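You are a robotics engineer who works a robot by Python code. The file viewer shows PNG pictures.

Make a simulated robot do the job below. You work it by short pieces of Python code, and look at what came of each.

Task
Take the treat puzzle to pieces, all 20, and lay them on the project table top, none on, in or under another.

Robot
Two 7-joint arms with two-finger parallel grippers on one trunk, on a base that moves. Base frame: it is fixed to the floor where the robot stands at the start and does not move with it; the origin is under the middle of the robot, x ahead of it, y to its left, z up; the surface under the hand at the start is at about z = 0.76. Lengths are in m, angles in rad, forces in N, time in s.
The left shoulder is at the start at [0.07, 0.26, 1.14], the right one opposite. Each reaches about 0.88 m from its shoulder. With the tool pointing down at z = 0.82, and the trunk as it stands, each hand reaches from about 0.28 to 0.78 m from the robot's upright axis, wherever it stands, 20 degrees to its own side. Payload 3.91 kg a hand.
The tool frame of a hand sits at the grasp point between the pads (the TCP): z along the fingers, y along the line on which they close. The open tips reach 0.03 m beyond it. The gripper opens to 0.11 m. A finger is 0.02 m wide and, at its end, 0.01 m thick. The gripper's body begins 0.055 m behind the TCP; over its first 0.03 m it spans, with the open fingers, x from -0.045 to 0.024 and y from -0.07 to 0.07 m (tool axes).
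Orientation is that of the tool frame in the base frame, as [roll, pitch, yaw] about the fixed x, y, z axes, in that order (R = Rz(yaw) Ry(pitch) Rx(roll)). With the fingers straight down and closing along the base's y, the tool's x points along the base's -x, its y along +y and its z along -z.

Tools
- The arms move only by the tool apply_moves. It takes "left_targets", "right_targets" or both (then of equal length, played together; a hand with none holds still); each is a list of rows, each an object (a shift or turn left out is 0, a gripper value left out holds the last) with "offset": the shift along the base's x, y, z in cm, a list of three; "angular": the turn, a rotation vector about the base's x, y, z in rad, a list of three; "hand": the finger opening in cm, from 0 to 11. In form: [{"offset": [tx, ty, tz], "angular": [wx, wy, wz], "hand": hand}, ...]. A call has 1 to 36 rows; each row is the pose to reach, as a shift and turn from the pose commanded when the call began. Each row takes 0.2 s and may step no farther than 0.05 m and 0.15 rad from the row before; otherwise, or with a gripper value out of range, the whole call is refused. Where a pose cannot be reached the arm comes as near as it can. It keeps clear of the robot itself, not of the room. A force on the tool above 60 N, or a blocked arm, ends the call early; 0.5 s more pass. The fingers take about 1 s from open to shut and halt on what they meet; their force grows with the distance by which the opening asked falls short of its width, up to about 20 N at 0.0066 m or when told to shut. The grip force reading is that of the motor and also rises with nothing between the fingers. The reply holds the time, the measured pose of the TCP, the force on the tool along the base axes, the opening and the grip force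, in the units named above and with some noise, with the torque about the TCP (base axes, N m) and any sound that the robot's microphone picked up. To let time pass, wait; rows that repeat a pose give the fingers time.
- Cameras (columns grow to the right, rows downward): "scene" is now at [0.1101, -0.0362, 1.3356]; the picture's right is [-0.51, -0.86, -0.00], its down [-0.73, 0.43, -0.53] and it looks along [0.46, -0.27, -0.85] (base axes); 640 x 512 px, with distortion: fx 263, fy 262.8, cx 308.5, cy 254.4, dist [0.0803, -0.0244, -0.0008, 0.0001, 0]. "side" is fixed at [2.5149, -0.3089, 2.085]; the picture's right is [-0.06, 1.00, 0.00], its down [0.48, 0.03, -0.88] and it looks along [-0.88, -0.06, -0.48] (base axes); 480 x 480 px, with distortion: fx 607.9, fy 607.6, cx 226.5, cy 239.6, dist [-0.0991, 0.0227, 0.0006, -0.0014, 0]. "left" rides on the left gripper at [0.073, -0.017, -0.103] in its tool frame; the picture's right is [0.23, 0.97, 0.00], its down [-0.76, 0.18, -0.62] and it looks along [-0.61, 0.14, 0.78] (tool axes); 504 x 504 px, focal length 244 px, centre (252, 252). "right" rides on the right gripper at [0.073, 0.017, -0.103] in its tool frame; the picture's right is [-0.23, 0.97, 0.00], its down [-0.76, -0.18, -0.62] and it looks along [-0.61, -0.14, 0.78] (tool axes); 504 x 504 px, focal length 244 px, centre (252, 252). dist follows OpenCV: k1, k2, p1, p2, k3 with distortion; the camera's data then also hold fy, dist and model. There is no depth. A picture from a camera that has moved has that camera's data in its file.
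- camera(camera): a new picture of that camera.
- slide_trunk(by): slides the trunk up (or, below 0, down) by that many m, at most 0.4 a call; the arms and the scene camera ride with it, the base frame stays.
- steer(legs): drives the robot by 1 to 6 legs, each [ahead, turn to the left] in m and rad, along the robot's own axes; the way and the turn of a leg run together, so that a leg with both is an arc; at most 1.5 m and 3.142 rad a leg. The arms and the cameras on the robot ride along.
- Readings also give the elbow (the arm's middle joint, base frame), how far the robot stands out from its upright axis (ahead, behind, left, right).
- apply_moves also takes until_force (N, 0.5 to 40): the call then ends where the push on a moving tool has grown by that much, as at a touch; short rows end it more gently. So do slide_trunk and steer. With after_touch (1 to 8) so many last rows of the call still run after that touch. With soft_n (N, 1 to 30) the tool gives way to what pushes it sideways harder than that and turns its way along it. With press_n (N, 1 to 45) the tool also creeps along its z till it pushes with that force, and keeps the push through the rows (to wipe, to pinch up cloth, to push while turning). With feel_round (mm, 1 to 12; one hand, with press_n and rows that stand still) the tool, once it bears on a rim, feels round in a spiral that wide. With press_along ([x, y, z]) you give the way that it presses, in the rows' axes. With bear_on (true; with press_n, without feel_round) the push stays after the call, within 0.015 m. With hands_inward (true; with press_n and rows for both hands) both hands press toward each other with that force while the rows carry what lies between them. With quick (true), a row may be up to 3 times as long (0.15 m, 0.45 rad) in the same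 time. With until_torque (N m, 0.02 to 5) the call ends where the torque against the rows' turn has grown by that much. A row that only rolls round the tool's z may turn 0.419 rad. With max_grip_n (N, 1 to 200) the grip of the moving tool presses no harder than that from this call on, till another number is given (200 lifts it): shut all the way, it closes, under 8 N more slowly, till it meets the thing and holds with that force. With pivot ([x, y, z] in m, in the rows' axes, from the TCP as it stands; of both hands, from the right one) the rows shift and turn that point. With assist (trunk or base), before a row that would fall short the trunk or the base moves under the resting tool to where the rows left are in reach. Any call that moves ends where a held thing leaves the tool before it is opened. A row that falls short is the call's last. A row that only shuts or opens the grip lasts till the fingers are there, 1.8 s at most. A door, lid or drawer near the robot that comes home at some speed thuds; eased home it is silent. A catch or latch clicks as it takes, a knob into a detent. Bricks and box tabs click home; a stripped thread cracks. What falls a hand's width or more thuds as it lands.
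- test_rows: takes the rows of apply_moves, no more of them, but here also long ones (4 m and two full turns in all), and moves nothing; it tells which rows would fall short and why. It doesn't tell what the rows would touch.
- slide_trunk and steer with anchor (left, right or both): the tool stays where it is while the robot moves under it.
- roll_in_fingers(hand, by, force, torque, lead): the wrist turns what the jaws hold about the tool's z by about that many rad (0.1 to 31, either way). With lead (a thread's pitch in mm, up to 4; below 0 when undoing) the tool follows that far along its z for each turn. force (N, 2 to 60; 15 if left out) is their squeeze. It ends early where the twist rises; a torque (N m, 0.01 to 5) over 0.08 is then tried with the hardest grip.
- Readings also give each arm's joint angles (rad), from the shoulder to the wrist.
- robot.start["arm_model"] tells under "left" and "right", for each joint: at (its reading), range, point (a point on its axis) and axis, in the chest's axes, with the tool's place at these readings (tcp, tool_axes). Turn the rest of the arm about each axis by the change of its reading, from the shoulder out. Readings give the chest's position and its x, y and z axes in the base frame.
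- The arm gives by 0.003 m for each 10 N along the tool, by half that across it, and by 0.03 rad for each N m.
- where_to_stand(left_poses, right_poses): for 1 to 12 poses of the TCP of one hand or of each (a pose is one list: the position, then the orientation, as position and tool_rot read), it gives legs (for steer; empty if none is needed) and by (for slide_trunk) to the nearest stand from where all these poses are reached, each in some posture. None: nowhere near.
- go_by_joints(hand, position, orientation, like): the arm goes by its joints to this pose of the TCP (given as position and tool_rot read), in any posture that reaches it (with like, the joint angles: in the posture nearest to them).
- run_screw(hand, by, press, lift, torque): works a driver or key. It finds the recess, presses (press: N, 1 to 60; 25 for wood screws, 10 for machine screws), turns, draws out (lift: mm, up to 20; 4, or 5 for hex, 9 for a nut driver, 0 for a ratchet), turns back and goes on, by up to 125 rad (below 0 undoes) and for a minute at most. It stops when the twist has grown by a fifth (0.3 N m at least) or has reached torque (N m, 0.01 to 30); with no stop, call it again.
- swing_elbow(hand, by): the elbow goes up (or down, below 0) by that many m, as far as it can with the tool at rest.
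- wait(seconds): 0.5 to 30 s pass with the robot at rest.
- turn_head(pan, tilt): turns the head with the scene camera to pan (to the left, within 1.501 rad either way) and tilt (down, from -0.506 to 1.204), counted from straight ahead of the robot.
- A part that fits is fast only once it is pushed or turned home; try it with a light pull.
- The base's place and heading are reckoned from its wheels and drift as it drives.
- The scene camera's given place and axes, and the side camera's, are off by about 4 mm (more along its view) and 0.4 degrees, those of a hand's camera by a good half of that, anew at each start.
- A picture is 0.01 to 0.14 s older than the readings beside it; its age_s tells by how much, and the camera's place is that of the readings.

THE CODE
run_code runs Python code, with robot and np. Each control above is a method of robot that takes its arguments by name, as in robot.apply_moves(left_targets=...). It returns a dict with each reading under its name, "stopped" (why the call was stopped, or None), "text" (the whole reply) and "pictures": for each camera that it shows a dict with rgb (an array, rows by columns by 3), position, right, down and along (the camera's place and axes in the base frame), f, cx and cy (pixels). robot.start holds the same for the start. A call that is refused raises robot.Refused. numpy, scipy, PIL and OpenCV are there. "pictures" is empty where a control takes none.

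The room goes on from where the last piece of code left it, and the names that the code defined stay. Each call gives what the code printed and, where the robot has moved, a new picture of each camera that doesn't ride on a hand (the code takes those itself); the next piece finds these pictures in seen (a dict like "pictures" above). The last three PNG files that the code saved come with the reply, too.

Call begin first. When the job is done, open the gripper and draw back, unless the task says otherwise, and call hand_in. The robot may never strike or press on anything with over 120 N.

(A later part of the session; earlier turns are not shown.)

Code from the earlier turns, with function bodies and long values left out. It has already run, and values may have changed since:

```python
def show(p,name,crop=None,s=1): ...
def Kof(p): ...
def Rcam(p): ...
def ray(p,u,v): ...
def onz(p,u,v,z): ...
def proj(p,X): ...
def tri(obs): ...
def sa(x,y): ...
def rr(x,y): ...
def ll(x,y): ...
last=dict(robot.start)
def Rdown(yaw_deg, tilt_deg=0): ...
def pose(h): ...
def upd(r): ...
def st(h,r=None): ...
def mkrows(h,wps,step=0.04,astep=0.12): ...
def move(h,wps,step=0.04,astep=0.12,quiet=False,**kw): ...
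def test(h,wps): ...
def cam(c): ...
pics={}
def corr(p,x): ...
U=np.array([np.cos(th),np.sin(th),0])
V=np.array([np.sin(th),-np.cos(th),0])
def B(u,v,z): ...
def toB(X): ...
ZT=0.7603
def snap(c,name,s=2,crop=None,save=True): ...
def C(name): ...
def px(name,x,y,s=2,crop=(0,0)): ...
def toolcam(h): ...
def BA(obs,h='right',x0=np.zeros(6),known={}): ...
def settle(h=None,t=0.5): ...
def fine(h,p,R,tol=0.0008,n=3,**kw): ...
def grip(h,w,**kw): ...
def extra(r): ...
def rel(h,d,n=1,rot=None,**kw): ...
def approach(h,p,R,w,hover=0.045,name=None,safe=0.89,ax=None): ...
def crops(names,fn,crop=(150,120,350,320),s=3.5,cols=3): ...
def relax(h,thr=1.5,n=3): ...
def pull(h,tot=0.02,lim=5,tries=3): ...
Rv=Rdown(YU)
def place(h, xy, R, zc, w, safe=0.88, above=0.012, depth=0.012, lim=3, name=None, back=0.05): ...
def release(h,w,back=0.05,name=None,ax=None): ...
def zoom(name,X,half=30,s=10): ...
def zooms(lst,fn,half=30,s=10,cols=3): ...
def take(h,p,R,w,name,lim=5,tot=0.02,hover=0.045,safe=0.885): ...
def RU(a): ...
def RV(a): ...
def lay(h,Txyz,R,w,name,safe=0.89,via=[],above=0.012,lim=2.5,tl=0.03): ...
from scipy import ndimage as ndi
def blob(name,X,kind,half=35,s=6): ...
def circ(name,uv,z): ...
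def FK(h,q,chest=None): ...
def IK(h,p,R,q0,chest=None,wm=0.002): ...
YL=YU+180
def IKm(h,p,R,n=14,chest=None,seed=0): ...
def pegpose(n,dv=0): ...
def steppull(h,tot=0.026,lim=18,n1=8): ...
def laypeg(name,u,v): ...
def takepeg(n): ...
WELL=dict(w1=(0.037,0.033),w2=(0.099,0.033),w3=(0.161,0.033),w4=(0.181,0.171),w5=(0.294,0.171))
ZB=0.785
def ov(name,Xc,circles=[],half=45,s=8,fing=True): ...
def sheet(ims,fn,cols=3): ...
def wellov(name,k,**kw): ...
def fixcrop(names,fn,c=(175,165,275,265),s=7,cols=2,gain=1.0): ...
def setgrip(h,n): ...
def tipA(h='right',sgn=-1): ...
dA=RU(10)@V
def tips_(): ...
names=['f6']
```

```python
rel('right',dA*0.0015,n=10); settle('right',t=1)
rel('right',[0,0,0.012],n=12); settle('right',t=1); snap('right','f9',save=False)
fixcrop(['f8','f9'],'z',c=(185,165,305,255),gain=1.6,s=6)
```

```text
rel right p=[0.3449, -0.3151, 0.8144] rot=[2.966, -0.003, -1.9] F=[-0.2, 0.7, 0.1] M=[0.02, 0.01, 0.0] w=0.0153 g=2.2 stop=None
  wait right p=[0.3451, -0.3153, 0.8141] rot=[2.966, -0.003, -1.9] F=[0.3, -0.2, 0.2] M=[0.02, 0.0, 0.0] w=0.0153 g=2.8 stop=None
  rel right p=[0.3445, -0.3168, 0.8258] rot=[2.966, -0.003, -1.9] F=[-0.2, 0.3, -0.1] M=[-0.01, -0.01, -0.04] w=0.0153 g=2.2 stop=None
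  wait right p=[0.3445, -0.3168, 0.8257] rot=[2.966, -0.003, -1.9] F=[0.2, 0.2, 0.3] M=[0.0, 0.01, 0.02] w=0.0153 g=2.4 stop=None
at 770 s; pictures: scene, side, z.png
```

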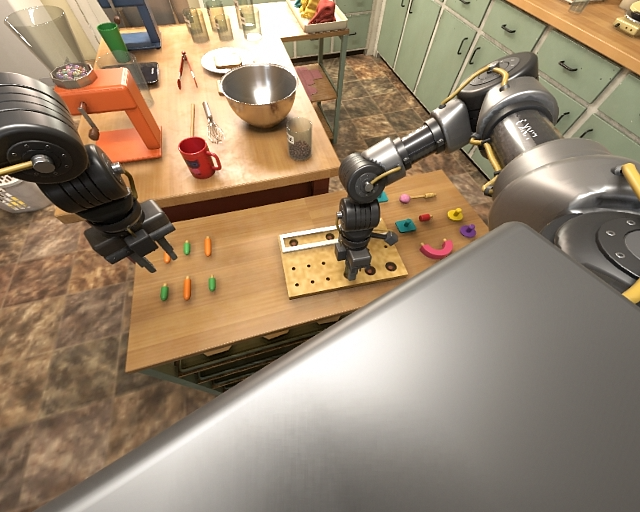

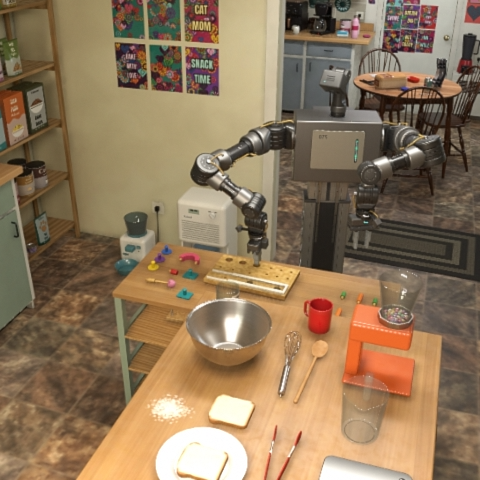

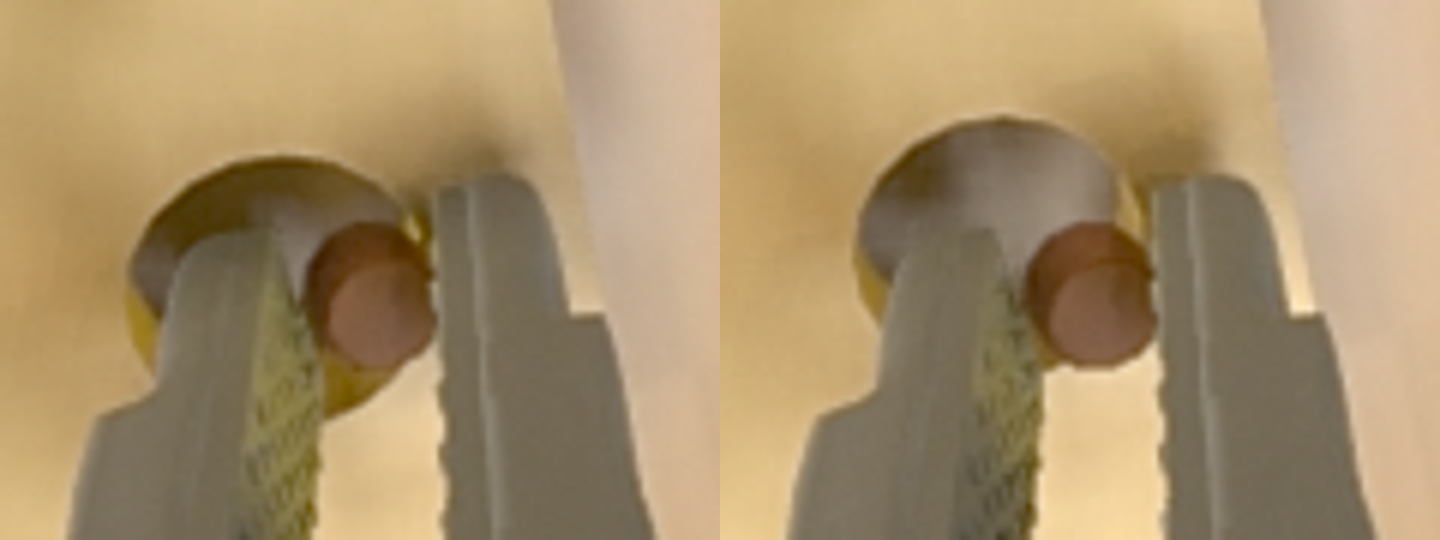

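```python
def puttreat(name,u,v,R):
    q,Rq=pose('right'); pp=B(u,v,ZT+0.003)-R[:,2]*0.03
    wps=[(np.r_[q[:2],0.85],Rq),(np.r_[pp[:2],0.85],R),(pp+[0,0,0.008],R)]
    t=test('right',wps+[(pp,R)]); print(t)
    if 'every row' not in t: raise RuntimeError(t)
    move('right',wps,step=0.015,astep=0.08); settle()
    r=move('right',[(pp-[0,0,0.007],R)],step=0.0008,until_force=1.8,quiet=True); settle('right'); print('dz',pose('right')[0][2]-pp[2])
    snap('right',name+'_d',save=False)
    if not r['stopped']: raise RuntimeError('no touch')
    grip('right',0.024); settle(t=1); snap('right',name+'_r',save=False)
    rel('right',[0,0,0.04],n=6); settle(); snap('right',name+'_b',save=False)
    fixcrop([name+'_d',name+'_r',name+'_b'],'z',c=(195,140,305,255),gain=1.2,s=4,cols=3)
puttreat('t3',0.05,0.285,RU(14)@Rv)
```

```text
every row is in reach
right p=[0.5575, -0.5091, 0.8003] rot=[2.905, -0.004, -1.903] F=[-0.6, -0.8, -0.6] M=[-0.01, 0.01, 0.01] w=0.0153 g=2.2 stop=None
right p=[0.5585, -0.5095, 0.793] rot=[2.895, -0.003, -1.9] F=[-0.3, -0.5, 0.0] M=[-0.02, 0.0, 0.0] w=0.0152 g=1.9 stop=stopped in row 12 (right hand): the force on the tool changed by as much as was asked; the commanded pose now lies on the row's line, as far along as the tool got
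  wait right p=[0.5589, -0.5091, 0.793] rot=[2.895, -0.003, -1.902] F=[-0.5, -1.1, 0.7] M=[-0.02, 0.0, -0.01] w=0.0152 g=2.7 stop=None
dz 0.0005911282117201377
  grip right p=[0.5584, -0.5075, 0.7947] rot=[2.895, 0.009, -1.893] F=[-3.2, 1.2, 3.2] M=[0.03, 0.08, -0.01] w=0.0227 g=0.0 stop=None
  rel right p=[0.5598, -0.5075, 0.8341] rot=[2.896, 0.009, -1.893] F=[0.4, -0.4, -0.8] M=[-0.01, -0.01, 0.01] w=0.0238 g=0.2 stop=None
at 784 s; pictures: scene, side, z.png
```

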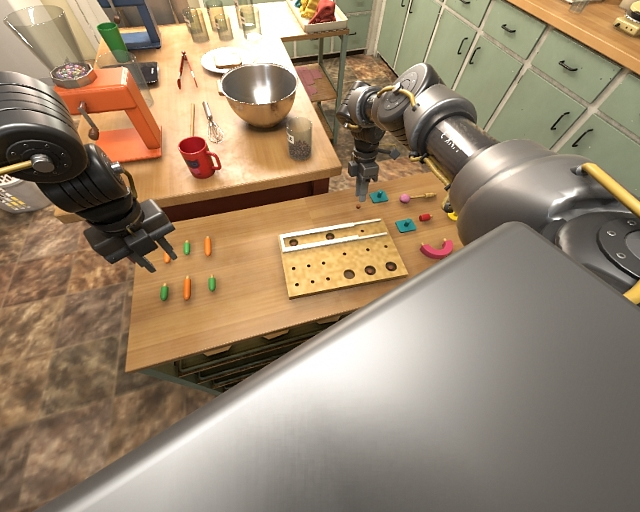

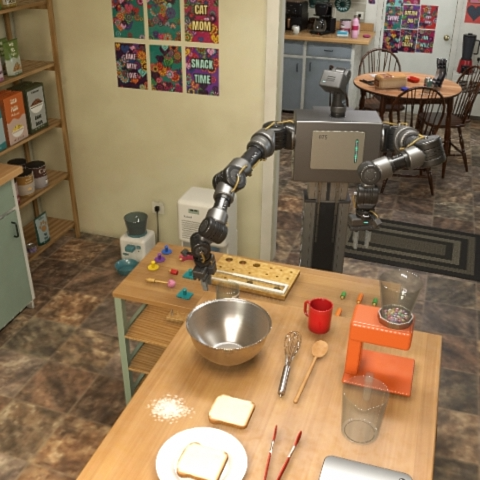

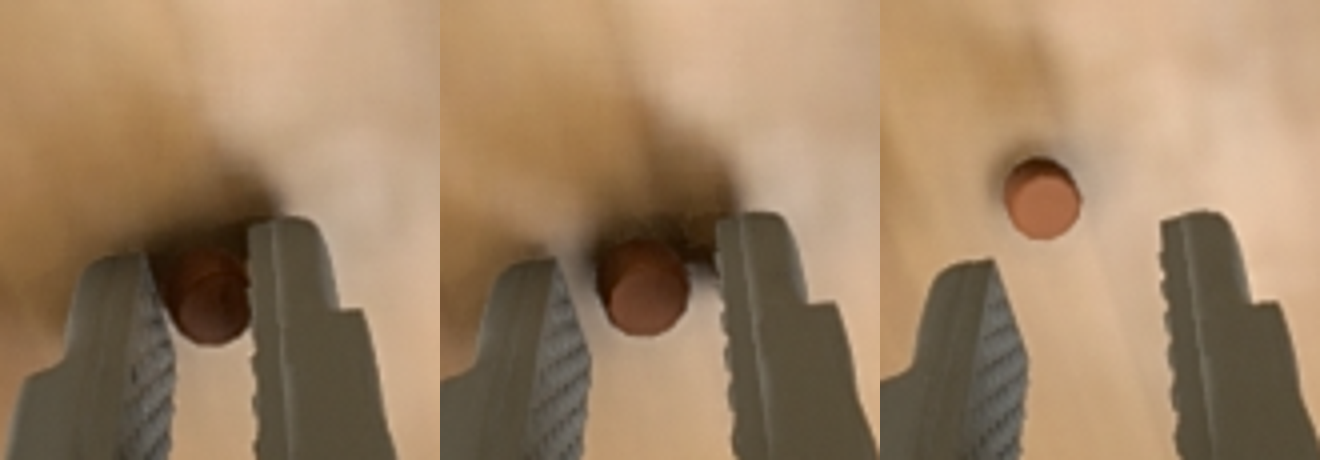

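```python
def fitwell(name,u,v,rng_=0.006):
    q=C(name); g=pics[name]['rgb'].astype(float); g=g[...,1]+g[...,0]
    t=np.linspace(0,2*np.pi,48,endpoint=False); ring=np.c_[np.cos(t),np.sin(t),0*t]
    def sc(du,dv):
        X=B(u+du,v+dv,ZB); a=proj(q,X+0.0165*ring); b=proj(q,X+0.0149*ring)
        d=ndi.map_coordinates(g,a[:,::-1].T,order=1)-ndi.map_coordinates(g,b[:,::-1].T,order=1)
        return np.sqrt(np.clip(d,0,None)).mean()
    best=max((sc(a,b),a,b) for a in np.arange(-rng_,rng_+1e-9,0.0005) for b in np.arange(-rng_,rng_+1e-9,0.0005))
    best=max((sc(best[1]+a,best[2]+b),best[1]+a,best[2]+b) for a in np.arange(-4,5)*1e-4 for b in np.arange(-4,5)*1e-4)
    return u+best[1],v+best[2]
def hoverwell(k,w=0.046):
    u,v=WELL[k]; pw=B(u,v-0.0028-w/2,ZB+0.03); q,Rq=pose('right')
    move('right',[(np.r_[q[:2],max(q[2],0.86)],Rq),(pw+[0,0,0.05],Rv,w),(pw+[0,0,0.03],Rv)],step=0.025,astep=0.1); settle(t=1); snap('right',k+'_h',save=False)
    WELL[k]=fitwell(k+'_h',u,v); u,v=WELL[k]; print('well',WELL[k])
    pa=pose('right')[0]+tipA(); d=B(u,v-0.0028,ZB+0.002)-pa; print('corr',d)
    rel('right',d,n=8); settle(); snap('right',k+'_h2',save=False)
def dragtreat(k,dirn):
    r=rel('right',[0,0,-0.011],n=14,until_force=2); settle('right'); z=(pose('right')[0]+tipA())[2]; print('tip z',z)
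    if not r['stopped'] or z>0.7825: raise RuntimeError('not on treat')
    r=rel('right',dirn*0.0075,n=10,until_force=4); settle()
    rel('right',[0,0,0.003],n=2); rel('right',-dirn*0.0112,n=5); settle(); snap('right',k+'_d',save=False)
    r=rel('right',[0,0,-0.017],n=20,until_force=2); settle('right'); z=(pose('right')[0]+tipA())[2]; print('tip z',z)
    snap('right',k+'_i',save=False)
    return r['stopped'] and z<0.773
WELL['w2']=(0.1005,0.033); WELL['w1']=(0.038,0.033)
hoverwell('w2'); ok=dragtreat('w2',-V); print(ok)
sheet([wellov('w2'+n,'w2',s=6) for n in('_h','_h2','_d','_i')],'z',cols=2)
```

```text
right p=[0.3063, -0.3704, 0.8436] rot=[3.14, -0.005, -1.906] F=[0.6, -0.1, 0.2] M=[0.01, 0.02, 0.01] w=0.0457 g=0.0 stop=None
well (np.float64(0.1005), np.float64(0.03280000000000001))
corr [-0.0008  0.0015 -0.0266]
  rel right p=[0.3038, -0.3684, 0.816] rot=[3.138, -0.005, -1.904] F=[-0.7, -0.3, 0.9] M=[0.0, 0.01, -0.02] w=0.0457 g=0.0 stop=None
  rel right p=[0.3036, -0.3691, 0.8097] rot=[3.14, -0.005, -1.904] F=[-0.8, 0.6, 0.3] M=[0.02, 0.0, 0.02] w=0.0457 g=0.0 stop=stopped in row 13 (right hand): the force on the tool changed by as much as was asked; the commanded pose now lies on the row's line, as far along as the tool got
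  wait right p=[0.3037, -0.3691, 0.8097] rot=[3.14, -0.005, -1.904] F=[0.3, -0.6, 0.7] M=[0.01, 0.01, 0.01] w=0.0457 g=0.0 stop=None
tip z 0.7796640213826758
  rel right p=[0.2966, -0.3654, 0.8097] rot=[3.14, -0.005, -1.904] F=[-0.4, -0.8, 0.6] M=[-0.05, 0.0, 0.0] w=0.0461 g=0.7 stop=None
  rel right p=[0.2969, -0.3652, 0.8132] rot=[3.14, -0.005, -1.904] F=[0.4, 0.0, 1.1] M=[-0.02, 0.02, 0.01] w=0.0461 g=0.0 stop=None
  rel right p=[0.3081, -0.3683, 0.813] rot=[3.14, -0.005, -1.904] F=[-0.9, -0.7, -0.7] M=[0.01, -0.06, -0.05] w=0.0461 g=0.1 stop=None
  rel right p=[0.307, -0.3701, 0.8004] rot=[3.14, -0.005, -1.904] F=[-0.1, -0.1, 0.6] M=[0.01, 0.0, -0.01] w=0.0461 g=0.0 stop=stopped in row 18 (right hand): the force on the tool changed by as much as was asked; the commanded pose now lies on the row's line, as far along as the tool got
  wait right p=[0.307, -0.3701, 0.8004] rot=[3.14, -0.005, -1.904] F=[-0.3, -0.7, 1.1] M=[-0.02, -0.02, -0.01] w=0.0461 g=0.1 stop=None
tip z 0.7703637028560741
True
at 804 s; pictures: scene, side, z.png
```

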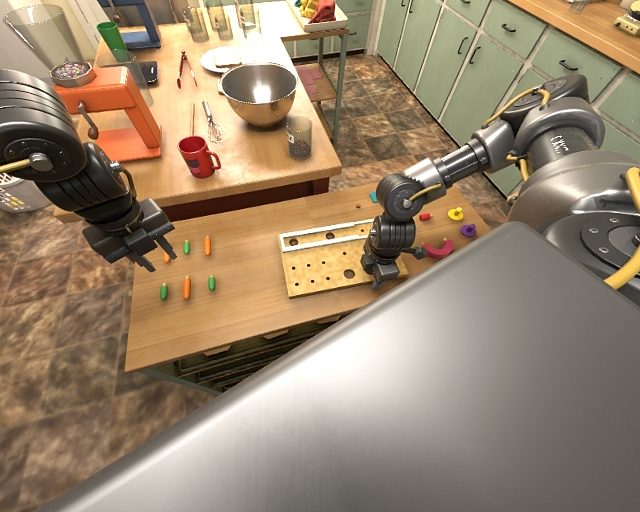

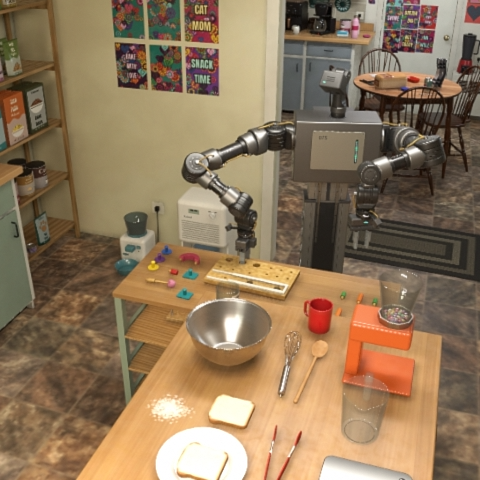

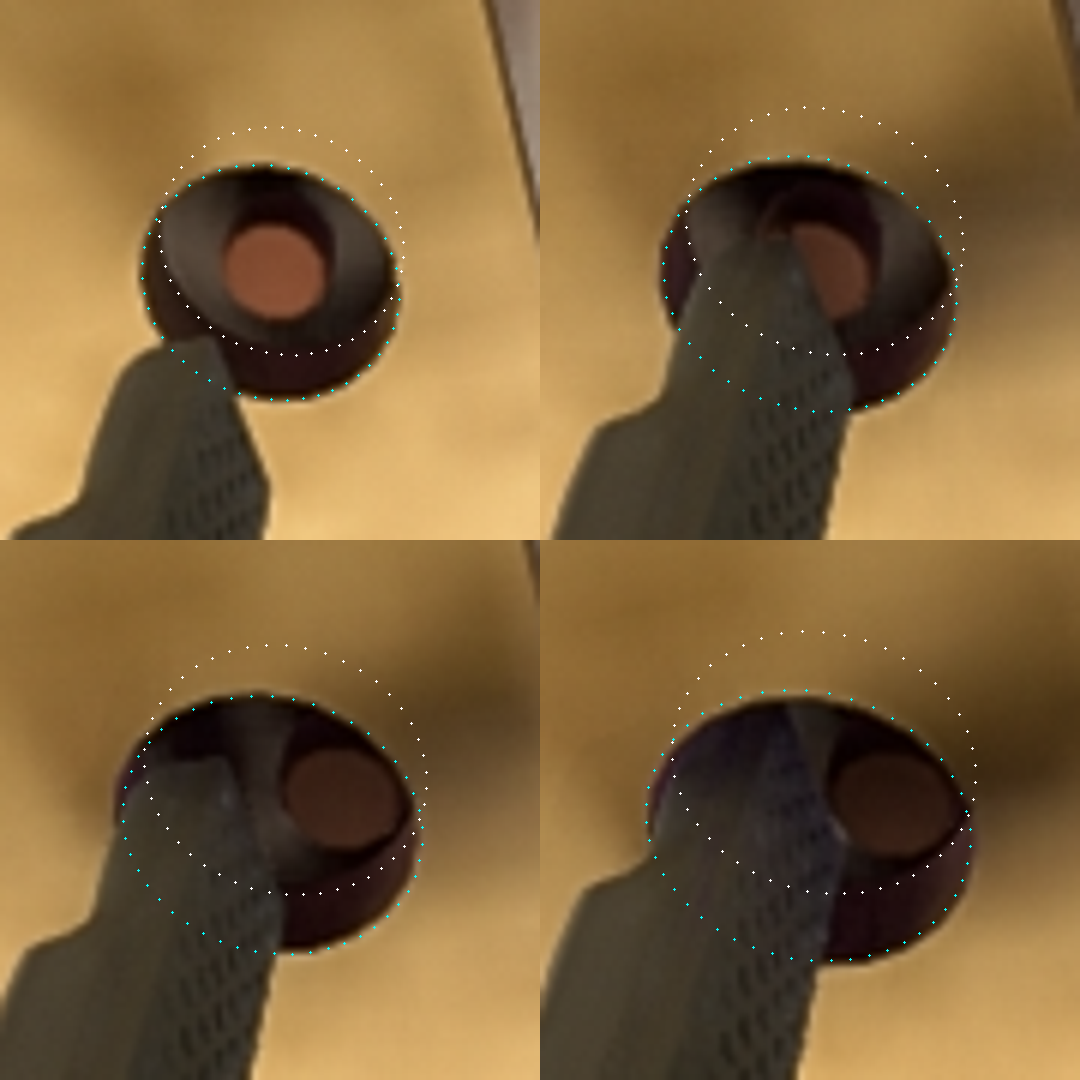

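```python
def lateral(dirn): return -float(np.array(last['right_force'])@dirn)
def climb(k,dirn,roll=10,F=3.5):
    ax=np.cross(dirn,[0,0,1.])   # turning about this lifts the finger on the dirn side
    grip('right',0.0,max_grip_n=F); settle('right',t=1.5); snap('right',k+'_0',save=False)
    rel('right',[0,0,0.007],n=10); settle(t=0.5)
    if roll: rel('right',[0,0,0],n=25,rot=ax*np.radians(roll),pivot=[float(x) for x in tipA()]); settle(t=0.5)
    rel('right',[0,0,0.004],n=12); settle('right',t=1); snap('right',k+'_1',save=False); tips_()
def closein(k,dirn,rise=0.003):
    names=[]; left=rise
    for i in range(10):
        w=last['right_grip_width']; p,R=pose('right'); dA=-R[:,1]
        if w<0.011: print('LOST'); return False,names
        if w<0.0168 and lateral(dirn)<1.5: break
        s=min(0.0045,max(0.0015,(w-0.015)/2+0.001)); up=min(left,0.0015); left-=up
        rel('right',dA*s+[0,0,up],n=int(np.ceil(s/0.00014))); settle('right',t=1); tips_()
        snap('right',f'{k}_c{i}',save=False); names.append(f'{k}_c{i}')
    return True,names
climb('w2',-V)
ok,names=closein('w2',-V); print(ok)
if ok: rel('right',[0,0,0.012],n=12); settle('right',t=1); snap('right','w2_up',save=False); names.append('w2_up')
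fixcrop(['w2_0','w2_1']+names,'z',c=(185,165,305,255),gain=1.6,s=4,cols=3)
```

```text
grip right p=[0.3103, -0.3702, 0.7999] rot=[-3.132, -0.003, -1.904] F=[5.0, -1.6, 0.5] M=[-0.05, -0.13, 0.04] w=0.0338 g=2.4 stop=None
  wait right p=[0.3103, -0.3702, 0.7999] rot=[-3.132, -0.003, -1.904] F=[4.5, -1.4, 0.8] M=[-0.03, -0.13, -0.06] w=0.0338 g=2.7 stop=None
  rel right p=[0.3098, -0.3709, 0.8053] rot=[-3.135, -0.005, -1.905] F=[4.2, -3.0, 0.1] M=[-0.05, -0.19, 0.03] w=0.0339 g=2.4 stop=None
  rel right p=[0.3134, -0.372, 0.8087] rot=[2.972, -0.008, -1.909] F=[3.0, -1.3, -0.9] M=[-0.04, -0.09, -0.02] w=0.0325 g=4.3 stop=None
  rel right p=[0.3153, -0.3712, 0.8118] rot=[2.976, -0.007, -1.909] F=[4.8, -2.0, 0.2] M=[-0.07, -0.2, -0.02] w=0.0315 g=2.4 stop=None
  wait right p=[0.3135, -0.373, 0.8133] rot=[2.976, -0.007, -1.909] F=[5.1, -1.9, -0.9] M=[-0.04, -0.19, -0.04] w=0.0315 g=2.6 stop=None
    tipA [0.0992 0.0269 0.7811] tipB [ 0.0996 -0.0042  0.7863]
  rel right p=[0.3192, -0.3729, 0.8128] rot=[2.97, -0.008, -1.907] F=[4.0, -1.6, -0.7] M=[-0.03, -0.12, -0.01] w=0.0235 g=2.4 stop=None
  wait right p=[0.3192, -0.3728, 0.8127] rot=[2.97, -0.008, -1.907] F=[4.0, -1.5, 0.4] M=[-0.05, -0.15, -0.04] w=0.0235 g=2.6 stop=None
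    tipA [0.1013 0.0281 0.7811] tipB [0.1015 0.0049 0.7851]
  rel right p=[0.3204, -0.3727, 0.815] rot=[2.967, -0.007, -1.904] F=[0.5, 0.1, 0.0] M=[0.01, 0.0, 0.0] w=0.0001 g=0.0 stop=None
  wait right p=[0.3203, -0.3726, 0.8151] rot=[2.967, -0.007, -1.904] F=[-0.2, -0.1, -0.4] M=[0.04, 0.03, 0.0] w=0.0001 g=0.2 stop=None
    tipA [0.1019 0.0174 0.7855] tipB [0.1019 0.0173 0.7856]
LOST
False
at 844 s; pictures: scene, side, z.png
```

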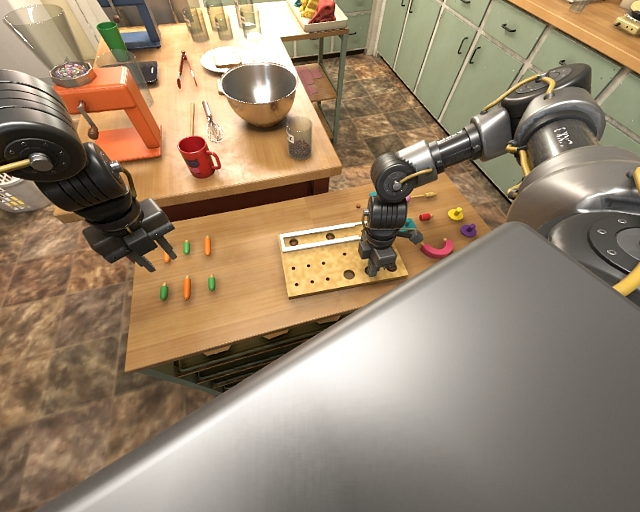

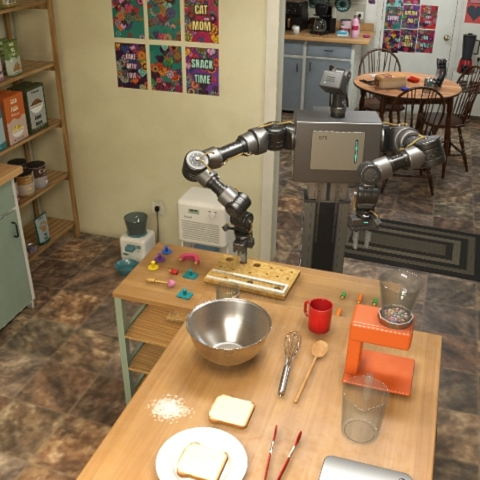

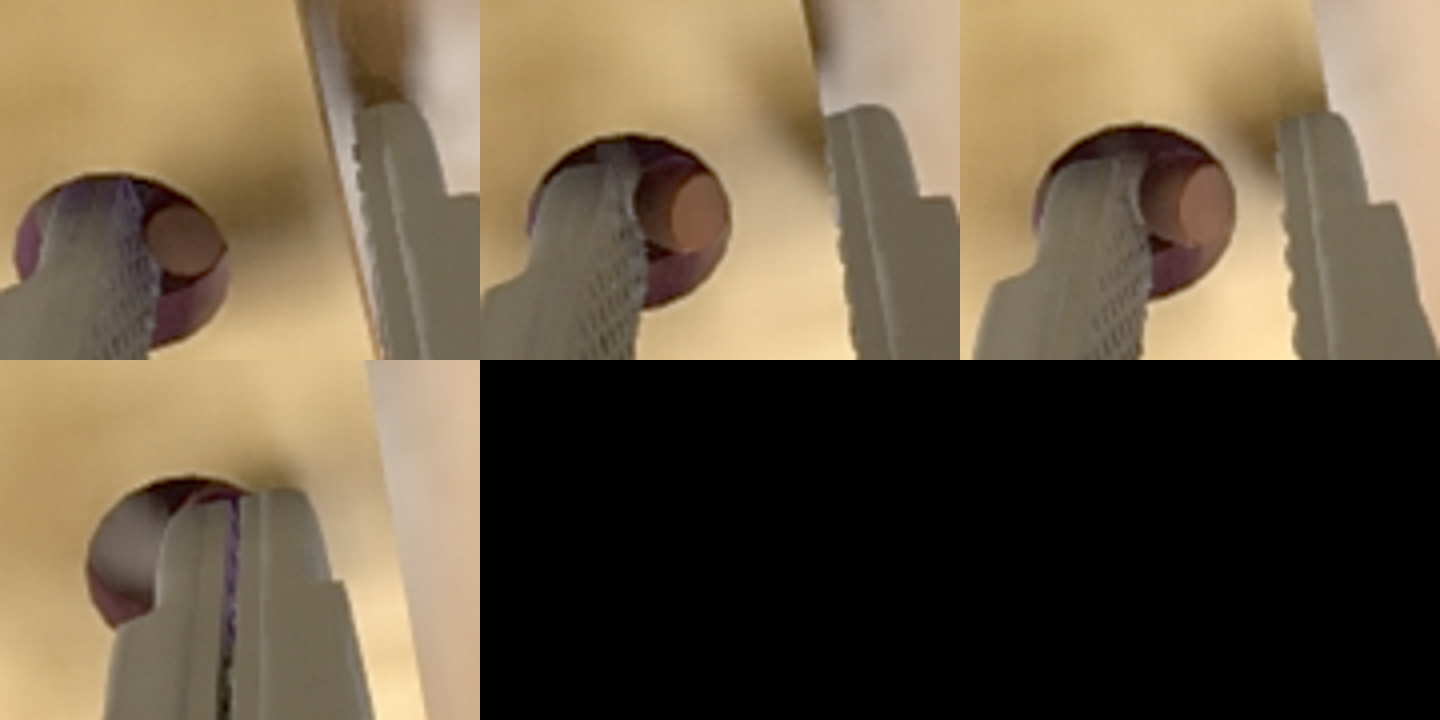

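```python
rel('right',[0,0,0.015],n=3)
u,v=WELL['w2']; w=0.046
move('right',[(B(u+0.02,v-0.0028-w/2,ZB+0.06),Rv,w)],step=0.015); settle(t=1); snap('right','g1',save=False)
WELL['w2']=fitwell('g1',u,v); print(WELL['w2'])
sheet([wellov('g1','w2',s=8)],'z'); show(pics['g1'],'g1',s=1.5)
```

```text
rel right p=[0.3214, -0.3744, 0.8307] rot=[2.967, -0.007, -1.902] F=[-0.7, -0.2, 0.3] M=[0.0, 0.0, 0.01] w=0.0001 g=0.1 stop=None
right p=[0.3117, -0.3495, 0.8437] rot=[3.141, 0.005, -1.905] F=[-0.5, -0.4, 0.4] M=[0.02, -0.01, 0.0] w=0.0461 g=0.0 stop=None
(np.float64(0.10250000000000001), np.float64(0.02970000000000001))
at 846 s; pictures: scene, side, z.png, g1.png
```

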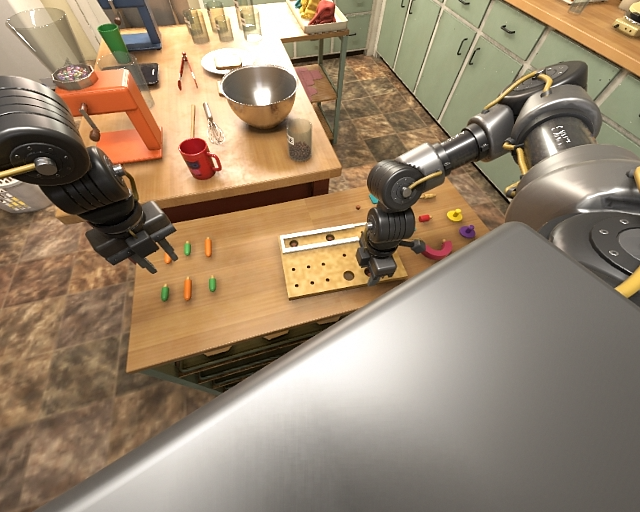

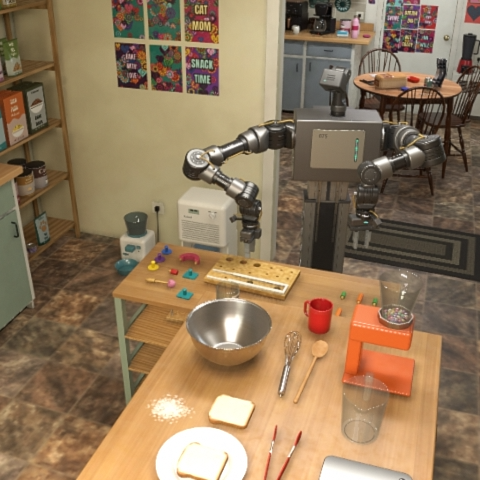

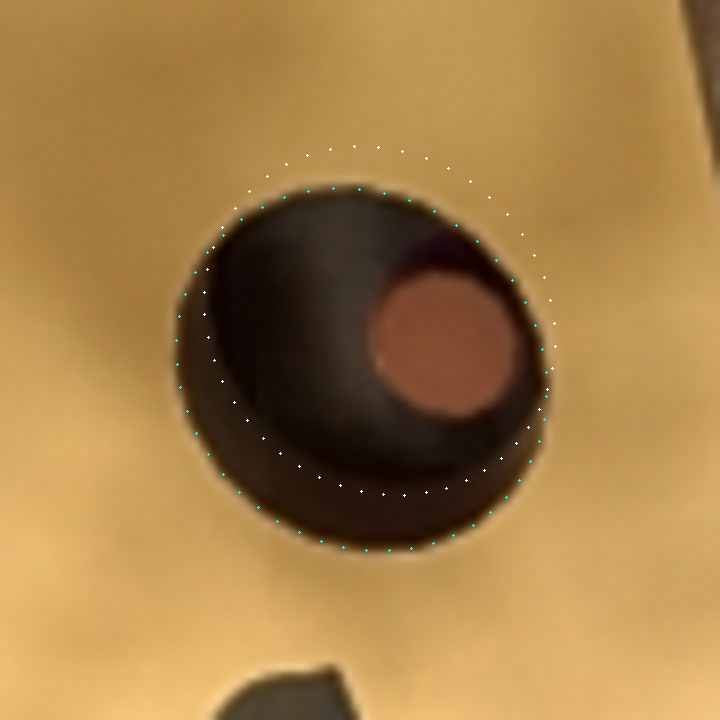

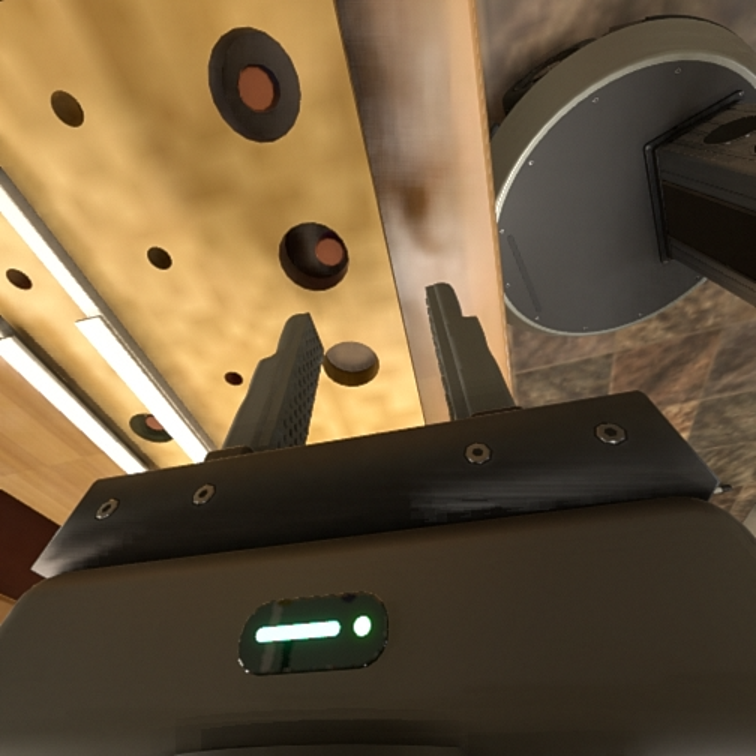

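```python
RhL=Rdown(YL,-35)
Th=B(0.325,0.112,ZB+0.0057); ph=Th-RhL[:,2]*0.03
wps=[(B(0.45,0.08,0.93),Rdown(YL-15,-20),0.0),(ph+[0,0,0.06],RhL),(ph+[0,0,0.012],RhL)]
print(test('left',wps+[(ph,RhL)]))
move('left',wps,step=0.03); settle()
r=move('left',[(ph-[0,0,0.008],RhL)],step=0.0015,until_force=3); print(pose('left')[0]-ph)
r=upd(robot.apply_moves(left_targets=[dict(offset=[0,0,0])]*5,press_n=15,press_along=[0,0,-1],bear_on=True)); print(st('left')); extra(r)
def insert(k,dirn,off=0.0003):
    u,v=WELL[k]; settle(t=1); snap('right',k+'_h',save=False); WELL[k]=fitwell(k+'_h',u,v); u,v=WELL[k]; print('well',WELL[k])
    pa=pose('right')[0]+tipA(); d=B(u,v,ZB+0.002)-dirn*off-pa
    rel('right',d,n=8); settle()
    r=rel('right',[0,0,-0.021],n=24,until_force=2); settle('right'); z=(pose('right')[0]+tipA())[2]; print('tip z',z)
    snap('right',k+'_i',save=False)
    return r['stopped'] and z<0.773
ok=insert('w2',-V); print(ok)
if ok:
    grip('right',0.0,max_grip_n=3.5); settle('right',t=1.5); snap('right','h0',save=False)
    for i in range(3):
        rel('right',[0,0,0.0035],n=8); settle('right',t=1); snap('right',f'h{i+1}',save=False); tips_()
    fixcrop(['w2_i','h0','h1','h2','h3'],'z',c=(185,165,305,255),gain=1.6,s=4,cols=3)
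```

```text
every row is in reach
left p=[0.4812, -0.1739, 0.8268] rot=[3.136, 0.616, 1.244] F=[0.1, 0.4, -0.2] M=[0.02, 0.03, -0.01] w=0.0 g=15.9 stop=None
left p=[0.483, -0.1758, 0.8149] rot=[-3.14, 0.616, 1.243] F=[0.0, 0.2, 1.8] M=[-0.01, -0.04, -0.01] w=0.0 g=15.8 stop=stopped in row 10 (left hand): the force on the tool changed by as much as was asked; the commanded pose now lies on the row's line, as far along as the tool got
[ 0.0007 -0.0017 -0.0004]
left p=[0.4833, -0.1758, 0.8148] rot=[-3.139, 0.619, 1.241] F=[-2.3, 1.0, 14.1] M=[-0.11, 0.07, -0.01] w=0.0 g=15.6 stop=None
well (np.float64(0.10060000000000001), np.float64(0.029600000000000015))
  rel right p=[0.305, -0.3678, 0.8175] rot=[3.141, 0.005, -1.903] F=[-0.3, -0.2, 0.5] M=[-0.02, -0.01, 0.02] w=0.0461 g=0.1 stop=None
  rel right p=[0.3062, -0.37, 0.8] rot=[-3.14, 0.005, -1.905] F=[0.5, 1.1, -0.2] M=[0.0, 0.02, 0.0] w=0.0461 g=0.0 stop=stopped in row 22 (right hand): the force on the tool changed by as much as was asked; the commanded pose now lies on the row's line, as far along as the tool got
  wait right p=[0.3063, -0.37, 0.8] rot=[3.141, 0.005, -1.903] F=[1.0, -0.2, 0.8] M=[0.01, 0.05, -0.01] w=0.0461 g=0.0 stop=None
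tip z 0.7699867197740399
True
  grip right p=[0.3071, -0.3692, 0.7994] rot=[-3.139, 0.011, -1.907] F=[5.3, -1.5, 0.3] M=[-0.07, -0.17, -0.01] w=0.0329 g=2.7 stop=None
  wait right p=[0.3071, -0.3692, 0.7994] rot=[-3.139, 0.011, -1.907] F=[4.0, -2.2, 1.1] M=[-0.04, -0.1, -0.05] w=0.0329 g=2.8 stop=None
  rel right p=[0.309, -0.3695, 0.8025] rot=[-3.133, 0.004, -1.908] F=[6.8, -2.8, -1.4] M=[-0.06, -0.15, -0.02] w=0.0317 g=3.5 stop=None
  wait right p=[0.3089, -0.3696, 0.8027] rot=[-3.135, 0.004, -1.908] F=[6.2, -2.0, -3.1] M=[-0.04, -0.13, 0.02] w=0.0317 g=3.5 stop=None
    tipA [0.1013 0.0269 0.7728] tipB [ 0.1016 -0.0048  0.7726]
  rel right p=[0.3094, -0.3689, 0.8074] rot=[-3.135, 0.006, -1.908] F=[5.7, -1.5, -2.0] M=[-0.06, -0.11, -0.01] w=0.0319 g=2.6 stop=None
  wait right p=[0.3092, -0.3691, 0.8075] rot=[-3.135, 0.006, -1.908] F=[7.3, -2.2, -1.8] M=[-0.1, -0.12, 0.0] w=0.0319 g=2.5 stop=None
    tipA [0.1019 0.0271 0.7776] tipB [ 0.1022 -0.0048  0.7774]
  rel right p=[0.3081, -0.37, 0.8112] rot=[-3.133, 0.004, -1.908] F=[5.8, -1.5, -0.3] M=[-0.04, -0.14, -0.01] w=0.0319 g=2.9 stop=None
  wait right p=[0.3081, -0.3698, 0.8113] rot=[-3.135, 0.004, -1.908] F=[5.6, -1.5, -1.5] M=[-0.06, -0.11, 0.0] w=0.0318 g=2.4 stop=None
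    tipA [0.1008 0.0262 0.7814] tipB [ 0.1011 -0.0056  0.7812]
at 883 s; pictures: scene, side, z.png
```

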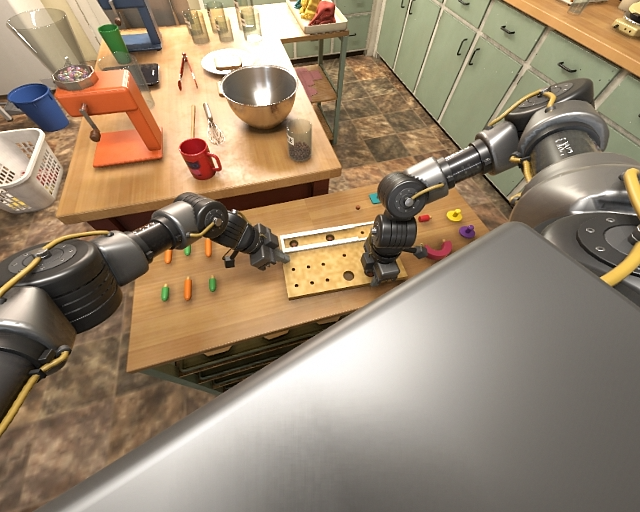

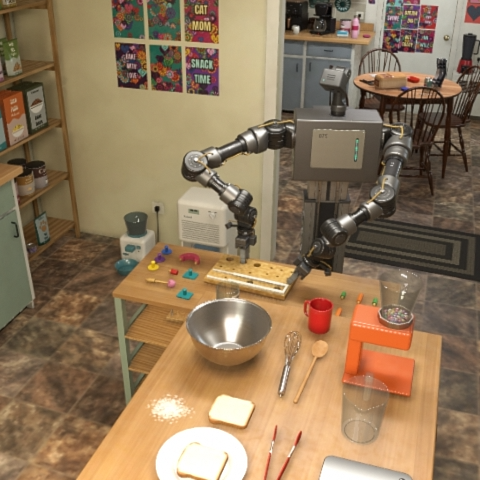

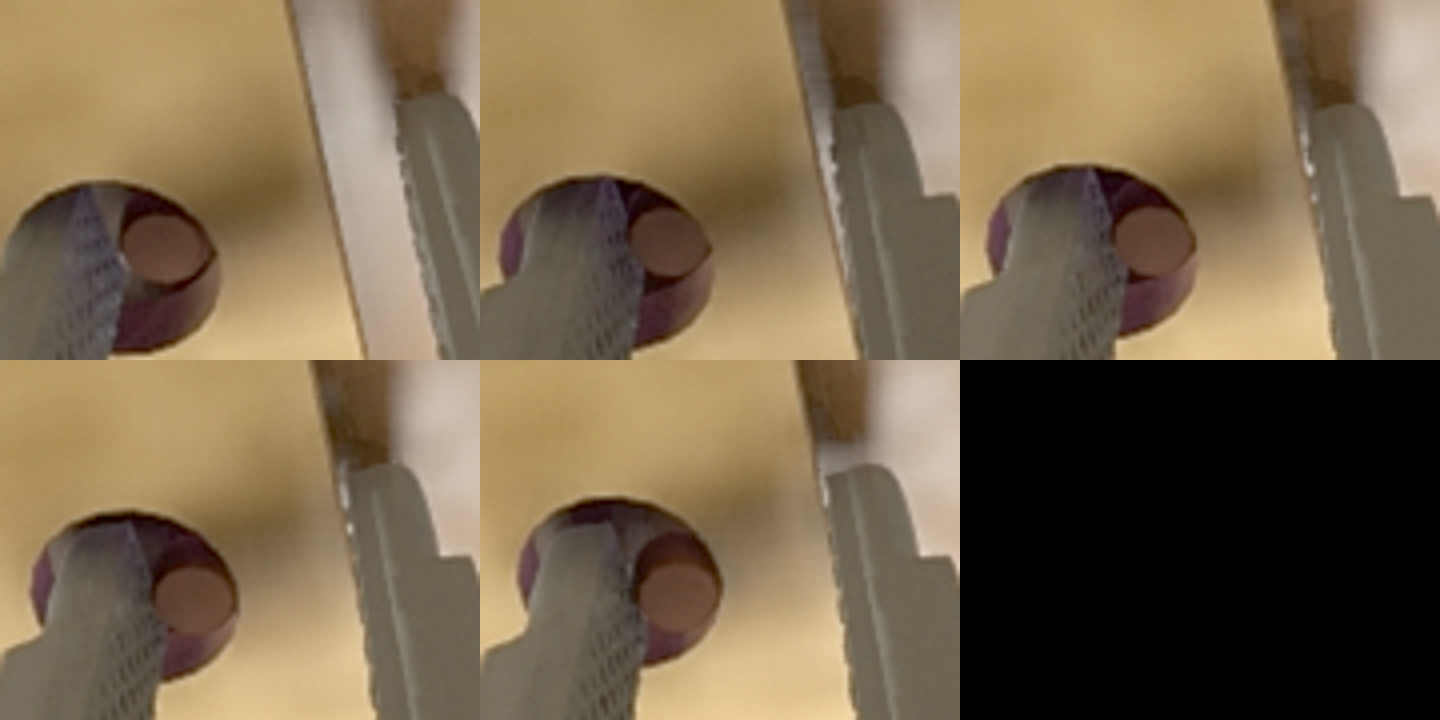

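```python
rel('right',[0,0,0.001],n=4); settle()
rel('right',[0,0,0],n=25,rot=U*np.radians(8),pivot=[float(x) for x in tipA()]); settle('right',t=1); snap('right','h4',save=False); tips_()
ok,names=closein('w2',-V,rise=0.0018); print(ok)
if ok: rel('right',[0,0,0.012],n=12); settle('right',t=1); snap('right','w2_up',save=False); names.append('w2_up')
fixcrop(['h3','h4']+names,'z',c=(185,165,305,255),gain=1.6,s=4,cols=3)
```

```text
rel right p=[0.3086, -0.3701, 0.8116] rot=[-3.133, 0.006, -1.908] F=[5.8, -2.3, -1.3] M=[-0.06, -0.17, -0.01] w=0.0319 g=3.0 stop=None
  rel right p=[0.3119, -0.3711, 0.8136] rot=[3.012, 0.004, -1.906] F=[5.2, -1.2, 0.4] M=[-0.07, -0.15, -0.04] w=0.0314 g=3.0 stop=None
  wait right p=[0.3119, -0.3711, 0.8136] rot=[3.012, 0.004, -1.906] F=[4.8, -2.2, -0.9] M=[-0.02, -0.15, -0.07] w=0.0314 g=2.6 stop=None
    tipA [0.1009 0.0258 0.7818] tipB [ 0.1011 -0.0053  0.7859]
  rel right p=[0.3159, -0.3722, 0.8149] rot=[3.01, 0.004, -1.906] F=[4.2, -1.3, 0.3] M=[-0.06, -0.13, -0.01] w=0.0229 g=1.7 stop=None
  wait right p=[0.3159, -0.3722, 0.8149] rot=[3.01, 0.004, -1.906] F=[3.7, -1.1, -0.4] M=[-0.06, -0.15, -0.01] w=0.0229 g=2.2 stop=None
    tipA [0.1012 0.0257 0.7837] tipB [0.1013 0.003  0.7867]
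  rel right p=[0.3191, -0.3727, 0.815] rot=[3.006, 0.007, -1.907] F=[3.0, -0.6, 0.4] M=[0.0, -0.07, -0.05] w=0.0153 g=1.9 stop=None
  wait right p=[0.3191, -0.3727, 0.815] rot=[3.006, 0.007, -1.907] F=[2.7, -0.8, 1.2] M=[-0.02, -0.08, 0.0] w=0.0153 g=2.1 stop=None
    tipA [0.1018 0.025  0.7842] tipB [0.1019 0.0099 0.7863]
  rel right p=[0.3193, -0.3731, 0.8145] rot=[3.003, 0.006, -1.907] F=[0.4, -0.6, 1.1] M=[0.03, -0.03, 0.0] w=0.0153 g=2.3 stop=None
  wait right p=[0.3193, -0.3731, 0.8145] rot=[3.003, 0.006, -1.907] F=[0.7, 0.4, -0.1] M=[0.0, 0.01, 0.04] w=0.0153 g=1.9 stop=None
    tipA [0.1015 0.0252 0.7837] tipB [0.1016 0.0101 0.7858]
True
  rel right p=[0.3201, -0.3739, 0.8272] rot=[3.003, 0.006, -1.907] F=[-0.3, 1.0, 0.3] M=[-0.02, -0.01, -0.02] w=0.0153 g=2.6 stop=None
  wait right p=[0.3201, -0.3739, 0.827] rot=[3.003, 0.006, -1.907] F=[0.0, -0.8, -0.5] M=[-0.01, 0.02, -0.03] w=0.0153 g=1.9 stop=None
at 919 s; pictures: scene, side, z.png
```

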